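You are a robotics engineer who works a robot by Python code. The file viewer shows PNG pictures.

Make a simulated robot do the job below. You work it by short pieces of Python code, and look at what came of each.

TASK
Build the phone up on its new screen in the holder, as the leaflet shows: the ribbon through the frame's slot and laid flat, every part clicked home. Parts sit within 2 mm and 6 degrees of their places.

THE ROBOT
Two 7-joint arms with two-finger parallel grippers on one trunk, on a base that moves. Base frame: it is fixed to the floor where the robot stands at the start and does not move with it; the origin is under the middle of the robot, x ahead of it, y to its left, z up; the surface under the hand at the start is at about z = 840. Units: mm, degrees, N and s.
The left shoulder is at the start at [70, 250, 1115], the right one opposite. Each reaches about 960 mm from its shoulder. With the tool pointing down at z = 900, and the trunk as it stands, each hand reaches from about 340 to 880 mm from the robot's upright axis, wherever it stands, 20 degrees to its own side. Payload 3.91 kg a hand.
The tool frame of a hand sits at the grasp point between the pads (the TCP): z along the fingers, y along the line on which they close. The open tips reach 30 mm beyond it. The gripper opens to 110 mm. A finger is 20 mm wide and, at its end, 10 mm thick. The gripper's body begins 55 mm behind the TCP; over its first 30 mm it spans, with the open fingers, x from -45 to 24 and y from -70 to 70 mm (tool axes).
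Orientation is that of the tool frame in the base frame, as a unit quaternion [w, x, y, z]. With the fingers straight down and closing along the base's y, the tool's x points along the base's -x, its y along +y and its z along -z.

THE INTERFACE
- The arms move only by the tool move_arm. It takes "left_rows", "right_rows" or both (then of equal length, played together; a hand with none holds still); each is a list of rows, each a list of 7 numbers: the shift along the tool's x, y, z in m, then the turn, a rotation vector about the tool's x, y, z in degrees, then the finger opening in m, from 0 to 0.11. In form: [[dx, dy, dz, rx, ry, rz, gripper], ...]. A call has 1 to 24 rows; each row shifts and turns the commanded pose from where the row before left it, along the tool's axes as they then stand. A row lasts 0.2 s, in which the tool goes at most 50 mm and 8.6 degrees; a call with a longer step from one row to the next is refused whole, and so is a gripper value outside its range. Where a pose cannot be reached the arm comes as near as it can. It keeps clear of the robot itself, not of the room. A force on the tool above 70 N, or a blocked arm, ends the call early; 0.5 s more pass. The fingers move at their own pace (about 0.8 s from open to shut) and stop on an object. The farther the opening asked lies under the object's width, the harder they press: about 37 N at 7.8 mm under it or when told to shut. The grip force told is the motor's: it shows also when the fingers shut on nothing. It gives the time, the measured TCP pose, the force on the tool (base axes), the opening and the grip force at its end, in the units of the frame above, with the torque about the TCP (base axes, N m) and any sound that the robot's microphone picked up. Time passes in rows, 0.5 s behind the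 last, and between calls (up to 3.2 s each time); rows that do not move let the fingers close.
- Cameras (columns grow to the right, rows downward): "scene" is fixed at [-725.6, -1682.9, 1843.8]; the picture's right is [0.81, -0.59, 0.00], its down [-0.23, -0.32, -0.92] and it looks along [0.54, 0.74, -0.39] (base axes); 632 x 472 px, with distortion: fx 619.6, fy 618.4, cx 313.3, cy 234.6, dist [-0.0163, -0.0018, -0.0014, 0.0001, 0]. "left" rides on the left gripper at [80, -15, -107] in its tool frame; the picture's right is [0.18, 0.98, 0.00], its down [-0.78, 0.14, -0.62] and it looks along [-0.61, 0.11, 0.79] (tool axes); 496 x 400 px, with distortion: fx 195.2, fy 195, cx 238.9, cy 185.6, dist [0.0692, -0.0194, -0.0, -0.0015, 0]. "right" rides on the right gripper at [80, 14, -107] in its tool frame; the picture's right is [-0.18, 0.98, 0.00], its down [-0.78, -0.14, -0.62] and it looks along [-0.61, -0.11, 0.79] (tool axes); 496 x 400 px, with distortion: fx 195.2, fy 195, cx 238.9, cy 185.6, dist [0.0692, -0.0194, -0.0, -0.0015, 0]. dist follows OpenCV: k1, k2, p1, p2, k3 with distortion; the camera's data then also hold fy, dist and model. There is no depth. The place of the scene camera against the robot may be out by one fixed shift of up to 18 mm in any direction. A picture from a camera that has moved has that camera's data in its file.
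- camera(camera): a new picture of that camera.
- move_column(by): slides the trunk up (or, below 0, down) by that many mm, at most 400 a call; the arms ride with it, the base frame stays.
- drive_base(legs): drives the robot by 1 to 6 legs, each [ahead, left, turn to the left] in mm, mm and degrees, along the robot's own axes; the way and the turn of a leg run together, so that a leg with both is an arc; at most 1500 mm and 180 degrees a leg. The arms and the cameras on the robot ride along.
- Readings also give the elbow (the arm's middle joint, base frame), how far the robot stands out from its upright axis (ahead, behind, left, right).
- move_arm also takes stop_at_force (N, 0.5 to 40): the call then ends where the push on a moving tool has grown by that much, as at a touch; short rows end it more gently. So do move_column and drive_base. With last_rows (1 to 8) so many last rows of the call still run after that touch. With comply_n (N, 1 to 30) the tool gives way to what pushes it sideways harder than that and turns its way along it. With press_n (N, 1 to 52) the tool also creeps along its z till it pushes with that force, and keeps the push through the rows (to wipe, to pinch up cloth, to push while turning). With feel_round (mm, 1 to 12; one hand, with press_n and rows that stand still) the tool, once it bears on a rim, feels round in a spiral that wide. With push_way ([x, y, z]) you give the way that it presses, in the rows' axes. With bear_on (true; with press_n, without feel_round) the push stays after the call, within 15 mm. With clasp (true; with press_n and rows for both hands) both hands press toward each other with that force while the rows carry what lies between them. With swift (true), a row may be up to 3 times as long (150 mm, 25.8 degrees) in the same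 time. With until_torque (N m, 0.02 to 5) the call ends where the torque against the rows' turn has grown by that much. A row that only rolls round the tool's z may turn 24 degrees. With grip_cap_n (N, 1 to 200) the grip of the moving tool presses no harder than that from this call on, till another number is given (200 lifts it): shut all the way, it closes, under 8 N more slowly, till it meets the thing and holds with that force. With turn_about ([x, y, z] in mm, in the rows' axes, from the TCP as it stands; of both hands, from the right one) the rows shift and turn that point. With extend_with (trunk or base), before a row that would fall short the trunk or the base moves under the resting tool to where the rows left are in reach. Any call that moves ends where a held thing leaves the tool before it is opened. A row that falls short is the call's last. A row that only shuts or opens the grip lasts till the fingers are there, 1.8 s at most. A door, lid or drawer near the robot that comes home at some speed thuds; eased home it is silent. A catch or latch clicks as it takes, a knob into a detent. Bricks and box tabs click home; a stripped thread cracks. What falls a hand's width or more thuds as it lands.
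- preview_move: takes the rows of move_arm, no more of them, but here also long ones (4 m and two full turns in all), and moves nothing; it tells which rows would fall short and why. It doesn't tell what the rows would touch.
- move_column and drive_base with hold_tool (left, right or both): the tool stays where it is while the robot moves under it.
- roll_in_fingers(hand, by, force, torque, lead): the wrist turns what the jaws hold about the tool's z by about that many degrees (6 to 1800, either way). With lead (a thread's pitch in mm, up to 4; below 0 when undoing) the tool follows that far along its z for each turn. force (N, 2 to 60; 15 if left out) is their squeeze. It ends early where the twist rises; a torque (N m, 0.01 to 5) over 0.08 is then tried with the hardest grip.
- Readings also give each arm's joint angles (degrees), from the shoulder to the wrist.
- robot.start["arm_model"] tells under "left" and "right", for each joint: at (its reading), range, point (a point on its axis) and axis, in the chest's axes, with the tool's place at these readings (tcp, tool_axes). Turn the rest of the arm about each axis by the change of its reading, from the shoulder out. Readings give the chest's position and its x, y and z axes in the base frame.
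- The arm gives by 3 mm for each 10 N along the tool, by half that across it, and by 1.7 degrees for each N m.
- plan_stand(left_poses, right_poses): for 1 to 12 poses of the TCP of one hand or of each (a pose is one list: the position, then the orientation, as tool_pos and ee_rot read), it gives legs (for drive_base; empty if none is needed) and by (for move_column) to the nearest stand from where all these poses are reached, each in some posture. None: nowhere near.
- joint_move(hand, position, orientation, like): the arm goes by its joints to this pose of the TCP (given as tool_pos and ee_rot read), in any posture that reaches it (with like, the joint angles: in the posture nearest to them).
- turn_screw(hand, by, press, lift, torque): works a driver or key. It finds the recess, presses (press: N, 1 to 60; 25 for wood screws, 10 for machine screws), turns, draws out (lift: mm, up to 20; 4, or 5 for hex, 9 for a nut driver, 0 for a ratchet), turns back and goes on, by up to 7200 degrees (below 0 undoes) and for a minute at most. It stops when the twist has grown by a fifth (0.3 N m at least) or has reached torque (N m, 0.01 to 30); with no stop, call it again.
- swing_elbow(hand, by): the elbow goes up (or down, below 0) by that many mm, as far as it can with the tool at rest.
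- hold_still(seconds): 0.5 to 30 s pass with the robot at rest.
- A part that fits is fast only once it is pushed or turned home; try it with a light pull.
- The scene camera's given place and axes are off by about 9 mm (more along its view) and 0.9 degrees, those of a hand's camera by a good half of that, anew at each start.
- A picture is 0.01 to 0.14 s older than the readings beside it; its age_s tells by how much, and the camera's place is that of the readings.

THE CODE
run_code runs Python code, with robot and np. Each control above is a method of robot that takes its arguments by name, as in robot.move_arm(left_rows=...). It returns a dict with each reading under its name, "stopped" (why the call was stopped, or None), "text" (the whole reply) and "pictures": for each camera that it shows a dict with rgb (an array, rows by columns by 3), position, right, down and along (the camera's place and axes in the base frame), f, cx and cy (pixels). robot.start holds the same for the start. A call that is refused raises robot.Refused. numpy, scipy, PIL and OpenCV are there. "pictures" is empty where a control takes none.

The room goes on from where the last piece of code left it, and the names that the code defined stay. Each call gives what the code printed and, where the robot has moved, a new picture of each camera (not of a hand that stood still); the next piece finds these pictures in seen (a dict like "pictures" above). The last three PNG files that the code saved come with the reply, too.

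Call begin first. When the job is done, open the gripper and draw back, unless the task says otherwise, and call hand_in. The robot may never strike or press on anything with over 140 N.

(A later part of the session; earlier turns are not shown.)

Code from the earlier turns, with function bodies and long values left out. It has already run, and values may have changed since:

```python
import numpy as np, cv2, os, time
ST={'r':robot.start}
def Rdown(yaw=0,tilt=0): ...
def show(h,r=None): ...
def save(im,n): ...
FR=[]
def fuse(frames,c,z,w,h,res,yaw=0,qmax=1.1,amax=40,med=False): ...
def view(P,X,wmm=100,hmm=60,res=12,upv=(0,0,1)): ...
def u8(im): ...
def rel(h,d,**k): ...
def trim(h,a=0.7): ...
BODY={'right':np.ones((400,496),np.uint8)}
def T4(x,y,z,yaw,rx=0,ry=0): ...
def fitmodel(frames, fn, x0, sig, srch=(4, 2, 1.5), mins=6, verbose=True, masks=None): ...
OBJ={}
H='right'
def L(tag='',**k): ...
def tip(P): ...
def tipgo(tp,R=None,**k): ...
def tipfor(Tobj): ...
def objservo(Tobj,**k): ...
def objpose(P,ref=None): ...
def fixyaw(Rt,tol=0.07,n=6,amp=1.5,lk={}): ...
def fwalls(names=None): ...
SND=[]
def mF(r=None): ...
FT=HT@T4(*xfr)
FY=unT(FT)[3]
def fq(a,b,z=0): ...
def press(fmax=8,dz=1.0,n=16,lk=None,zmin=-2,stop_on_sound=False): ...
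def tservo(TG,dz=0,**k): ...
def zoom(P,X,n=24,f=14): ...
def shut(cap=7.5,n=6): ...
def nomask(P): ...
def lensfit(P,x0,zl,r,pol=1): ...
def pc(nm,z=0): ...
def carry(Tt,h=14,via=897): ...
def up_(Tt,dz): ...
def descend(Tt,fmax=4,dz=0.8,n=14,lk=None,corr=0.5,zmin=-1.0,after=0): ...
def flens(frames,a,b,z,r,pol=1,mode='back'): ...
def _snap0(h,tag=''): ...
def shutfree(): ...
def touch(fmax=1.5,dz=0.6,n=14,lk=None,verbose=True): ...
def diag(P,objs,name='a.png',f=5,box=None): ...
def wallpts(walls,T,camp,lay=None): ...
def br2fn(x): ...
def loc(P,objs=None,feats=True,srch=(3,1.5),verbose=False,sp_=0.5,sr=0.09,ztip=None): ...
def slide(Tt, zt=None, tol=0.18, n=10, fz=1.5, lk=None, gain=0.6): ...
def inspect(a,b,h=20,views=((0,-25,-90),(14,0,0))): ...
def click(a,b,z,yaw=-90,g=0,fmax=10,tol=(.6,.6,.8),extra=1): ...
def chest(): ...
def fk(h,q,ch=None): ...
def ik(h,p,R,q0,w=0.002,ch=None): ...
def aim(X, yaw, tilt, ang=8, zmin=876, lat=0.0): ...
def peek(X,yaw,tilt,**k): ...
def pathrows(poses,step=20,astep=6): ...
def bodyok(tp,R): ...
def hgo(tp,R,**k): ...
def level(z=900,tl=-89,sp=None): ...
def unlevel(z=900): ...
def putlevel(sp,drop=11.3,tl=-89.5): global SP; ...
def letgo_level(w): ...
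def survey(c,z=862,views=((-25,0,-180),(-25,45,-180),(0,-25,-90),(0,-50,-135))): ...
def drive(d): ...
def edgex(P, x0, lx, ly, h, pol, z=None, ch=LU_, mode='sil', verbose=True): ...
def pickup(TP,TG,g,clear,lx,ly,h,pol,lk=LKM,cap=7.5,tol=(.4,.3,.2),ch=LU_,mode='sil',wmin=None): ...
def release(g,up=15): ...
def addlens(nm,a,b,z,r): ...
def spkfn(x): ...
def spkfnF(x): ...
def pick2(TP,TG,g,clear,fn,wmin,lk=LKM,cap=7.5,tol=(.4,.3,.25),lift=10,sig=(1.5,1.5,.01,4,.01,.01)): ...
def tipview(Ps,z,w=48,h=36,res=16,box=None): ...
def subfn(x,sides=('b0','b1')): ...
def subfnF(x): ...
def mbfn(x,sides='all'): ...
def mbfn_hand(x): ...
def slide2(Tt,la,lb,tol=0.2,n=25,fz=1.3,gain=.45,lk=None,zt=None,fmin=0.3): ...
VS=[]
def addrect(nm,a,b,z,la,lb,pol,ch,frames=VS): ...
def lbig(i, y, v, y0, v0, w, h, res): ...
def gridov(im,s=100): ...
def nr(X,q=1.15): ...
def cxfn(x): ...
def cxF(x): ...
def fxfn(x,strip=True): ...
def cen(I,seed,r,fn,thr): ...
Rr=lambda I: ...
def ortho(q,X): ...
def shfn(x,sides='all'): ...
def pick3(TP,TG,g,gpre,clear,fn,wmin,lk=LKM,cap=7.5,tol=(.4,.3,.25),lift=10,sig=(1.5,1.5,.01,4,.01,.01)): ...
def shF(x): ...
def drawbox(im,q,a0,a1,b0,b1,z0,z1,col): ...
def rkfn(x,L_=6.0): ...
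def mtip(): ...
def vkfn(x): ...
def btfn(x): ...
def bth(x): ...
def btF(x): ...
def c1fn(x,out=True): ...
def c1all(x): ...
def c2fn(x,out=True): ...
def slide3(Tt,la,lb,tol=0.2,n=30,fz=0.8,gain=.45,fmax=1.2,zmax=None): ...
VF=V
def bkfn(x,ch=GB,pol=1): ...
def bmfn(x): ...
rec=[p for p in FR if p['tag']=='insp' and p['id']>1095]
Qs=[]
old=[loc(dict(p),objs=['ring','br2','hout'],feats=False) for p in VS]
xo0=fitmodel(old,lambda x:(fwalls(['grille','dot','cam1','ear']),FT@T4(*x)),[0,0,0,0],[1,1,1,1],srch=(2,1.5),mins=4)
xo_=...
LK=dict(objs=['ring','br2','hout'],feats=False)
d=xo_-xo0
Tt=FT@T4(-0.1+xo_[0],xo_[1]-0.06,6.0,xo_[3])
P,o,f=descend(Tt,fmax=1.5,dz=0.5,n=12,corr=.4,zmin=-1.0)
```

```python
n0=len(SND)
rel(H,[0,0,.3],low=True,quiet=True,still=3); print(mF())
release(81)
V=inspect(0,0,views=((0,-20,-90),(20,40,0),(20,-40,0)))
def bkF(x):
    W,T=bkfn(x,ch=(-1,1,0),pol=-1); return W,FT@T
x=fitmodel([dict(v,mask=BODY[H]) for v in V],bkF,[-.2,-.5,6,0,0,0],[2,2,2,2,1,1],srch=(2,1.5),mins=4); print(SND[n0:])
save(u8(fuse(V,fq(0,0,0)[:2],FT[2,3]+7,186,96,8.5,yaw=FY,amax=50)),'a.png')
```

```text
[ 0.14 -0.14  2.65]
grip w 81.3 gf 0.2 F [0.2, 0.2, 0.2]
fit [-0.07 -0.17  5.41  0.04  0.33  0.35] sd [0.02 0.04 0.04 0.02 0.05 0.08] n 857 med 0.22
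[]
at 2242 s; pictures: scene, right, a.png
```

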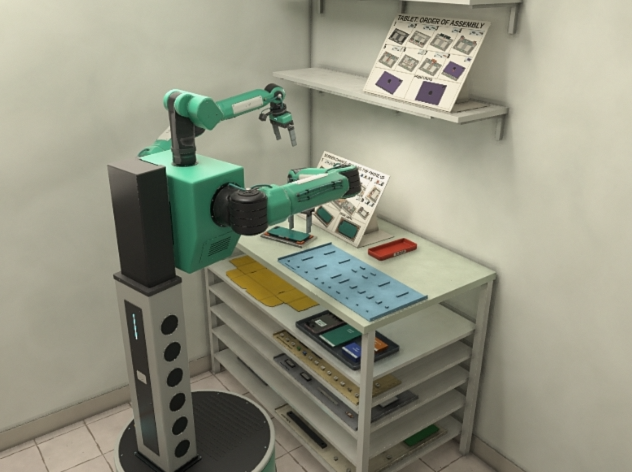

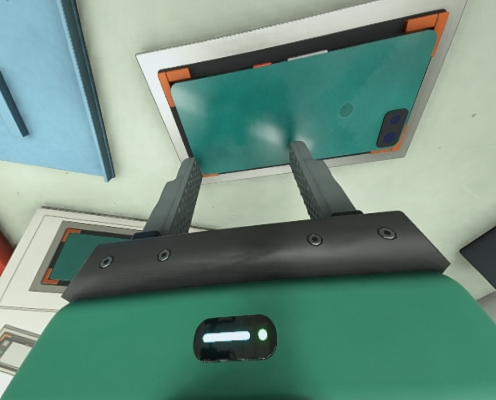

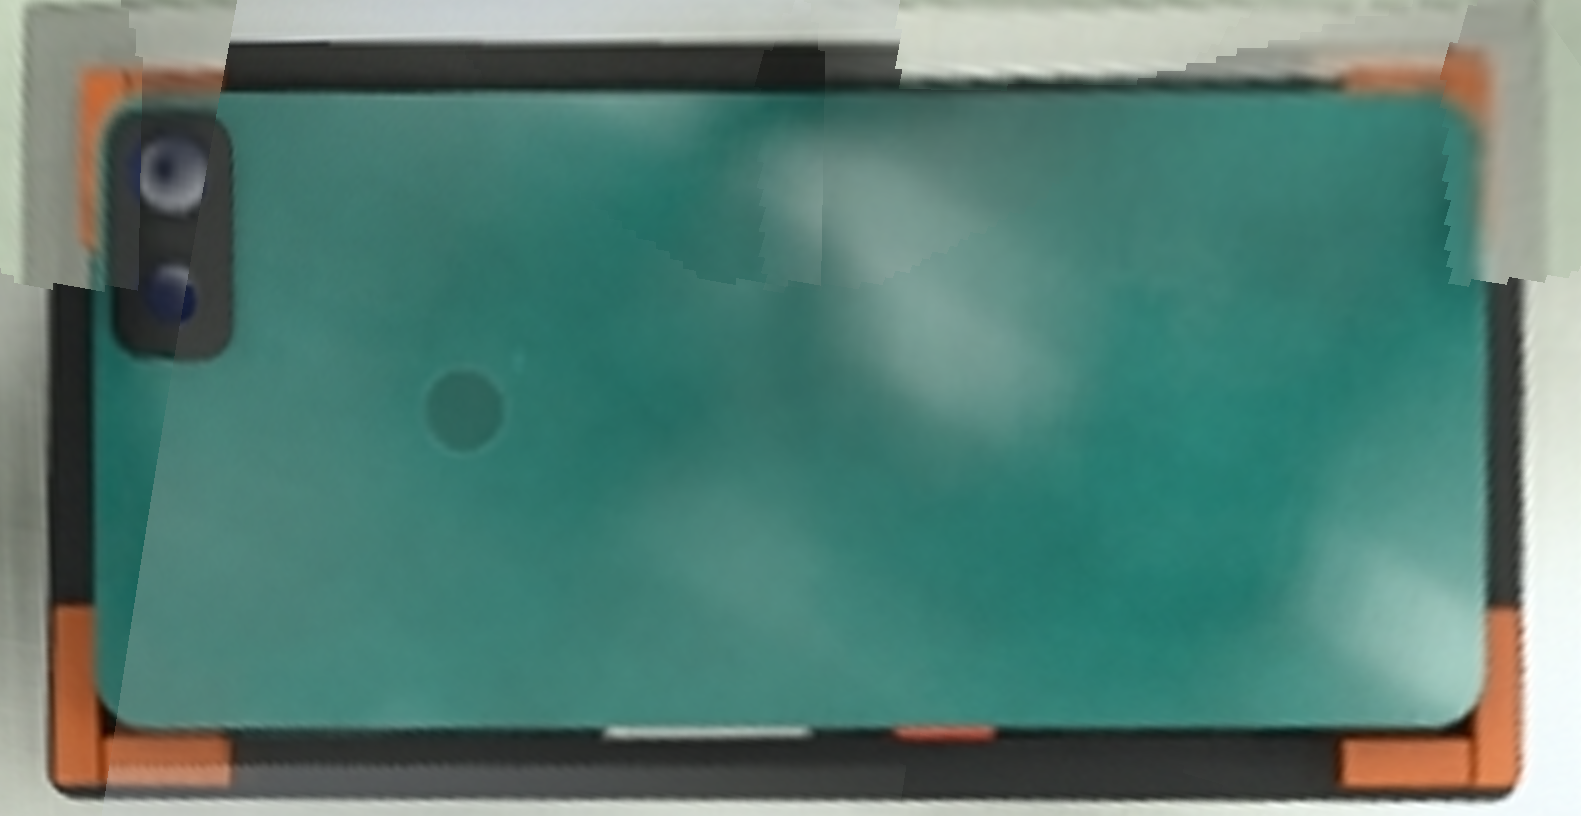

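```python
tipgo(fq(0,0,26),Rdown(FY),g=0,low=True,quiet=True,step=20,astep=6)
ok=click(0,0,7.2,yaw=0,fmax=16)
```

```text
[-0.3  -0.02 10.53] F [ 0.33 -0.28 -0.07]
   [-0.63 -0.06  8.95] F [ 0.04 -0.05 -0.03]
   [-0.32  0.21  7.8 ] F [-0.05  0.16  0.13]
   >> heard: snap
   [-0.01  0.3   7.16] F [-0.33 -0.41  1.33]
clicked
at 2255 s; pictures: scene, right
```

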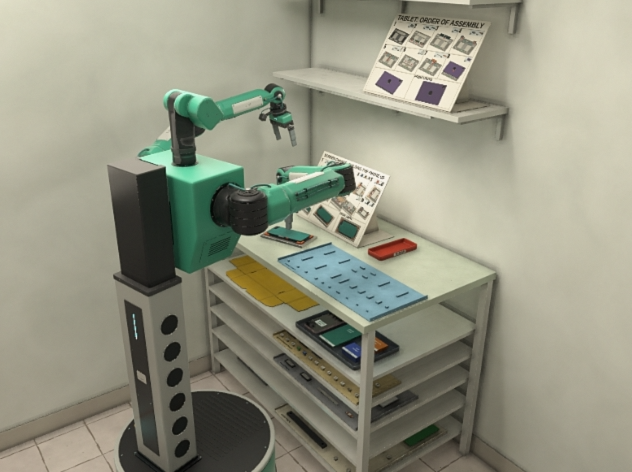

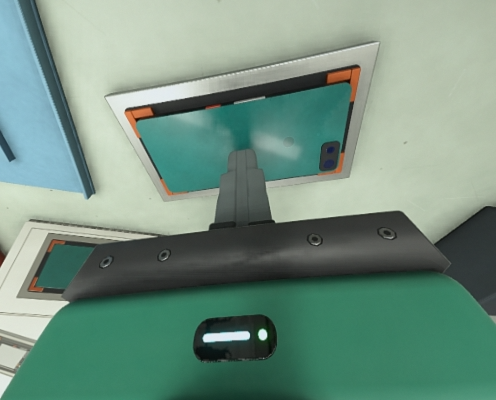

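```python
n0=len(SND)
for a,b in ((-8,55),(0,-60)):
    tipgo(fq(a,b,20),Rdown(FY),g=0,low=True,quiet=True,step=20); trim(H,.6); tipgo(fq(a,b,10),low=True,step=5,quiet=True)
    P=press(4.5,dz=1.0); rel(H,[0,0,16],low=True,step=3,quiet=True)
print(SND[n0:], len(SND))
V=inspect(0,0,h=26,views=((-30,0,0),(20,40,0),(20,-40,0),(0,-20,-90),(0,-90,-90)))
x=fitmodel([dict(v,mask=BODY[H]) for v in V],bkF,[-.2,-.5,6,0,0,0],[2,2,2,2,1,1],srch=(2,1.5),mins=4)
save(u8(view(V[0],fq(-20,0,4),200,90,7.8)),'a.png')
save(u8(fuse(V[1:],fq(0,0,0)[:2],FT[2,3]+7,186,96,8.5,yaw=FY,amax=50)),'b.png')
```

```text
[-8.13 55.59  8.55] F [-0.12 -0.11 -0.19]
   [-7.85 55.84  7.68] F [ 0.29 -0.08 -0.1 ]
   [-7.83 55.81  7.7 ] F [-0.27  0.32 -0.52]
   [-7.92 55.76  7.17] F [-0.24 -0.22  2.42]
   [-7.82 55.91  7.11] F [-0.22 -0.7   4.99]
   [ -0.78 -60.44   8.85] F [-0.08 -0.1  -0.19]
   [ -0.47 -60.29   7.81] F [-0.34  0.17  0.09]
   [ -0.14 -60.38   6.99] F [ 0.1  -0.19  0.54]
   [  0.04 -60.33   6.81] F [-1.02 -0.87  4.86]
[] 17
fit [-0.27  0.1   5.55  0.02  0.07  0.43] sd [0.02 0.03 0.03 0.02 0.04 0.06] n 1259 med 0.26
at 2282 s; pictures: scene, right, a.png, b.png
```

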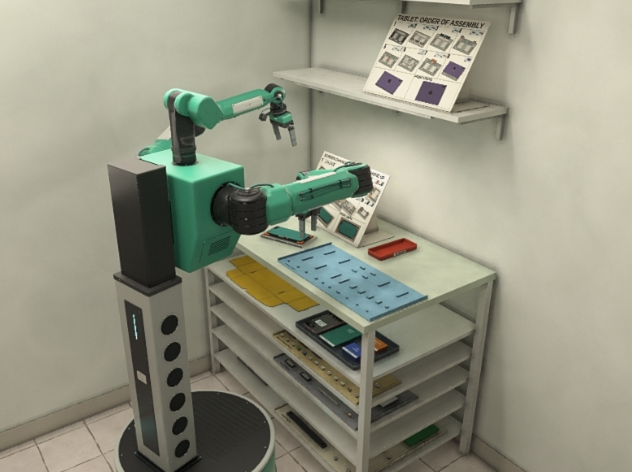

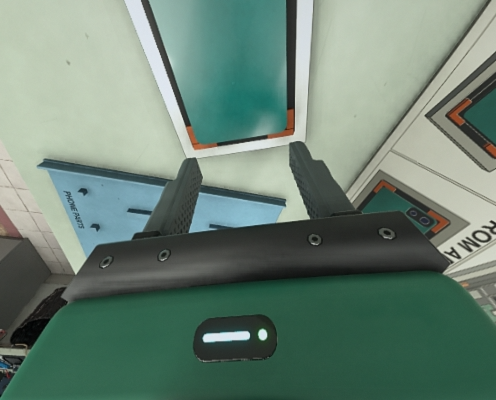

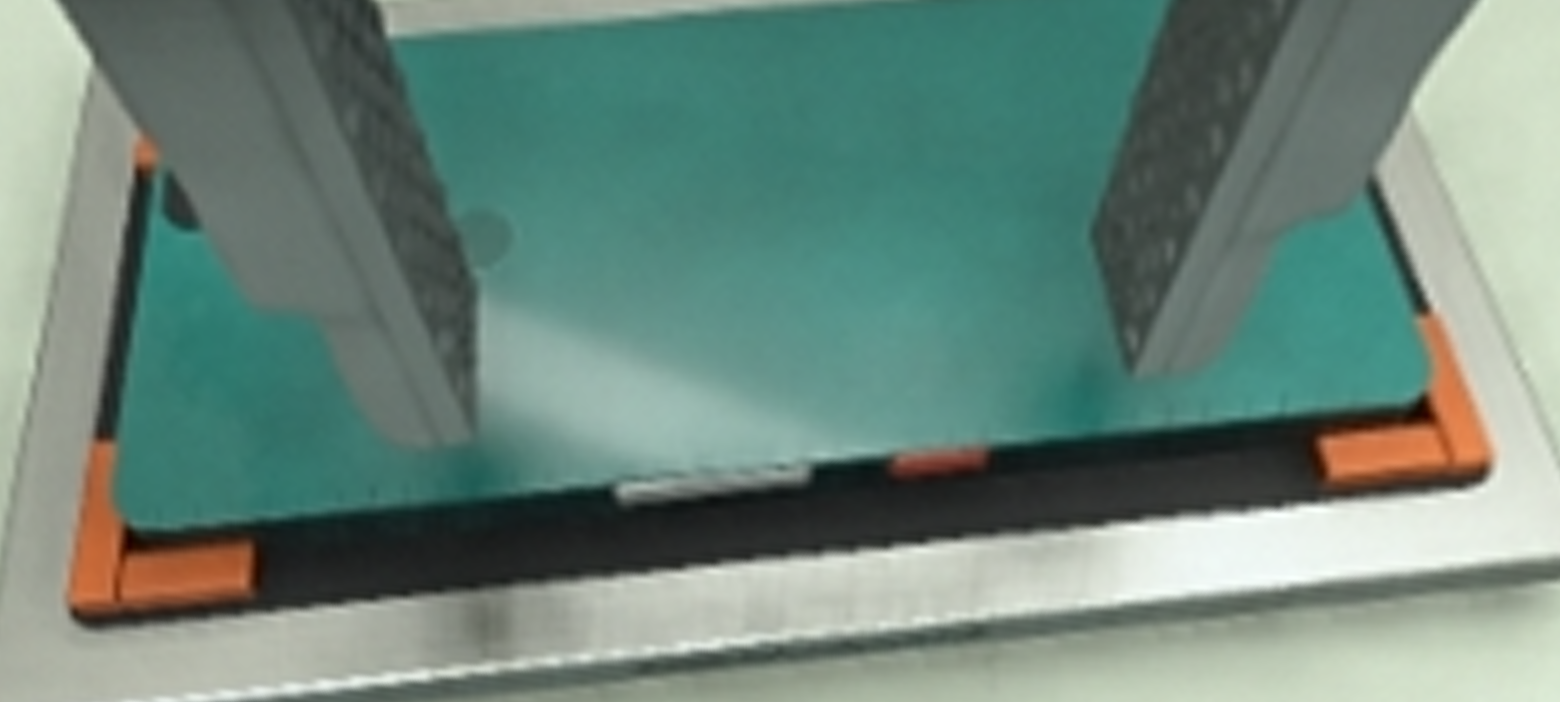

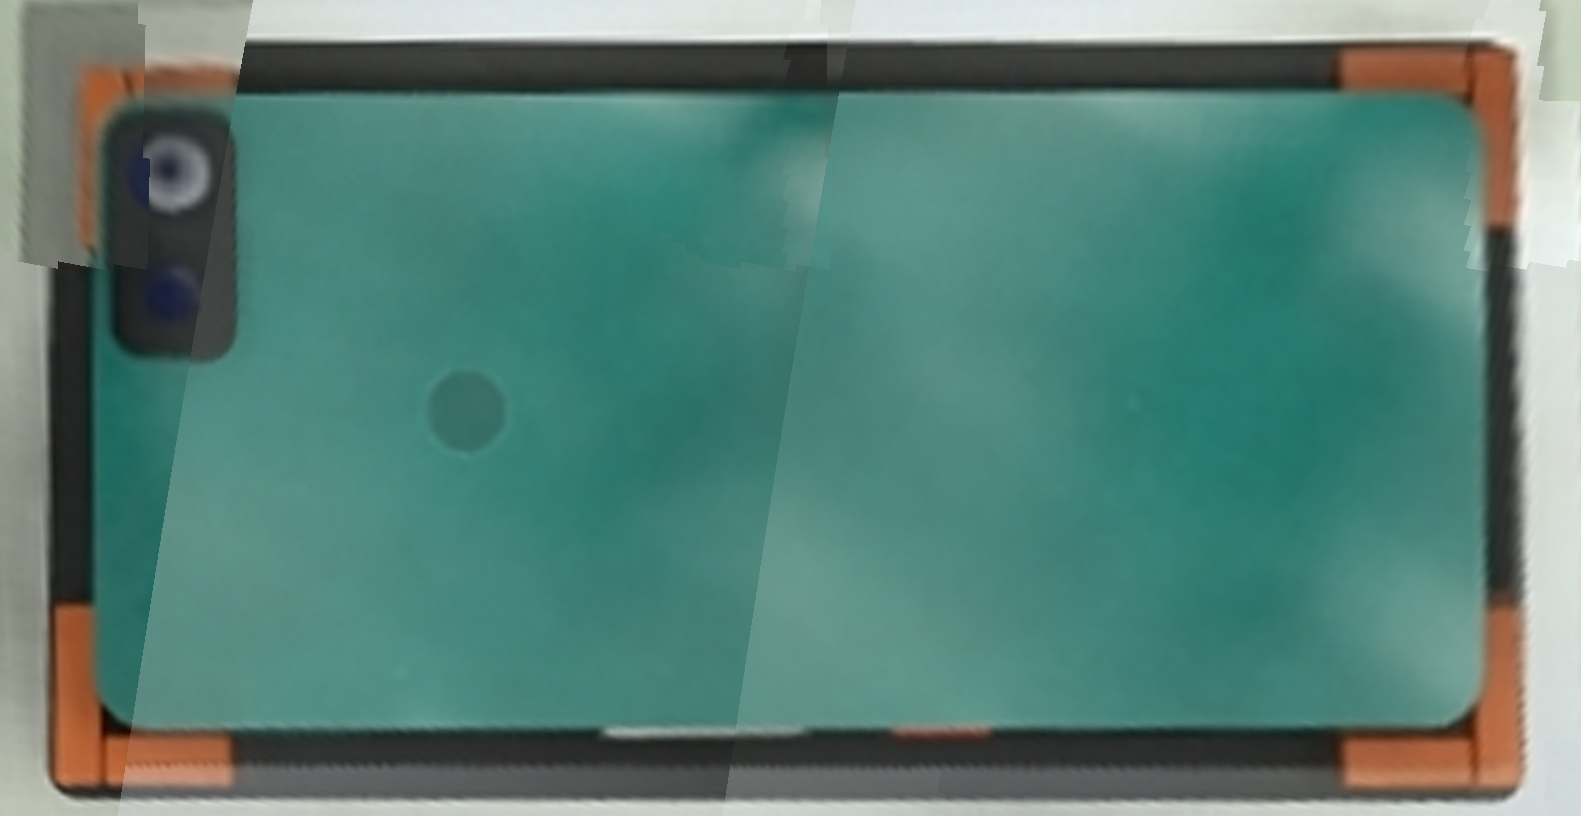

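```python
rel(H,[0,0,60],low=True,step=12,quiet=True)
tipgo((450,-120,1010),Rdown(-60),g=100,quiet=True,step=30,astep=5,still=4); show(H)
s1=robot.camera(camera='scene')['pictures']['scene']['rgb']; s0=robot.start['pictures']['scene']['rgb']
cr=lambda im:cv2.resize(im[140:350,195:505],None,fx=2.55,fy=2.55,interpolation=cv2.INTER_CUBIC)
save(np.hstack([cr(s0),cr(s1)]),'a.png'); r=ST['r']; print(r['left_gripper_width'],r['left_ft_force'],r['left_tool_pos'],r['left_elbow'])
```

```text
right p [ 448.1 -119.7 1040.3] ypr [-60.    -0.21  -0.14] F [0.9, 0.5, -0.7] w 99.5 gf 0.0 stop None
110.1 [-0.5, 0.1, 0.1] [682.1, 469.8, 1177.8] [268.1, 505.3, 1285.0]
at 2287 s; pictures: scene, right, a.png
```

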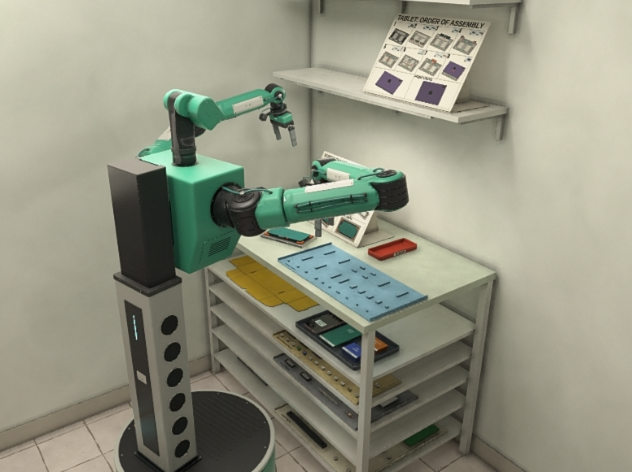

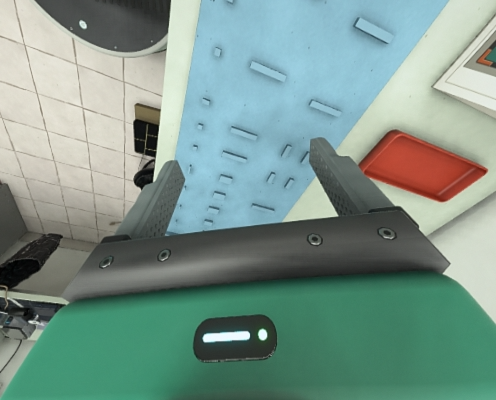

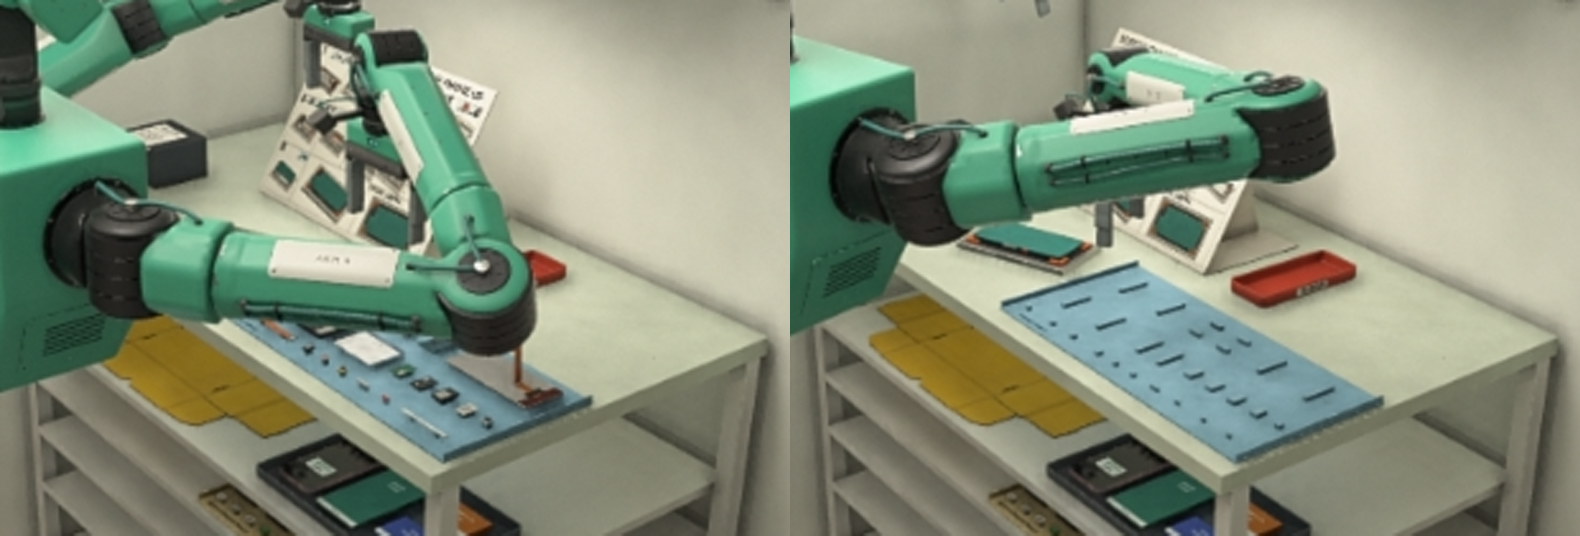

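Request:
hand_in()

```text
Handed in.
```

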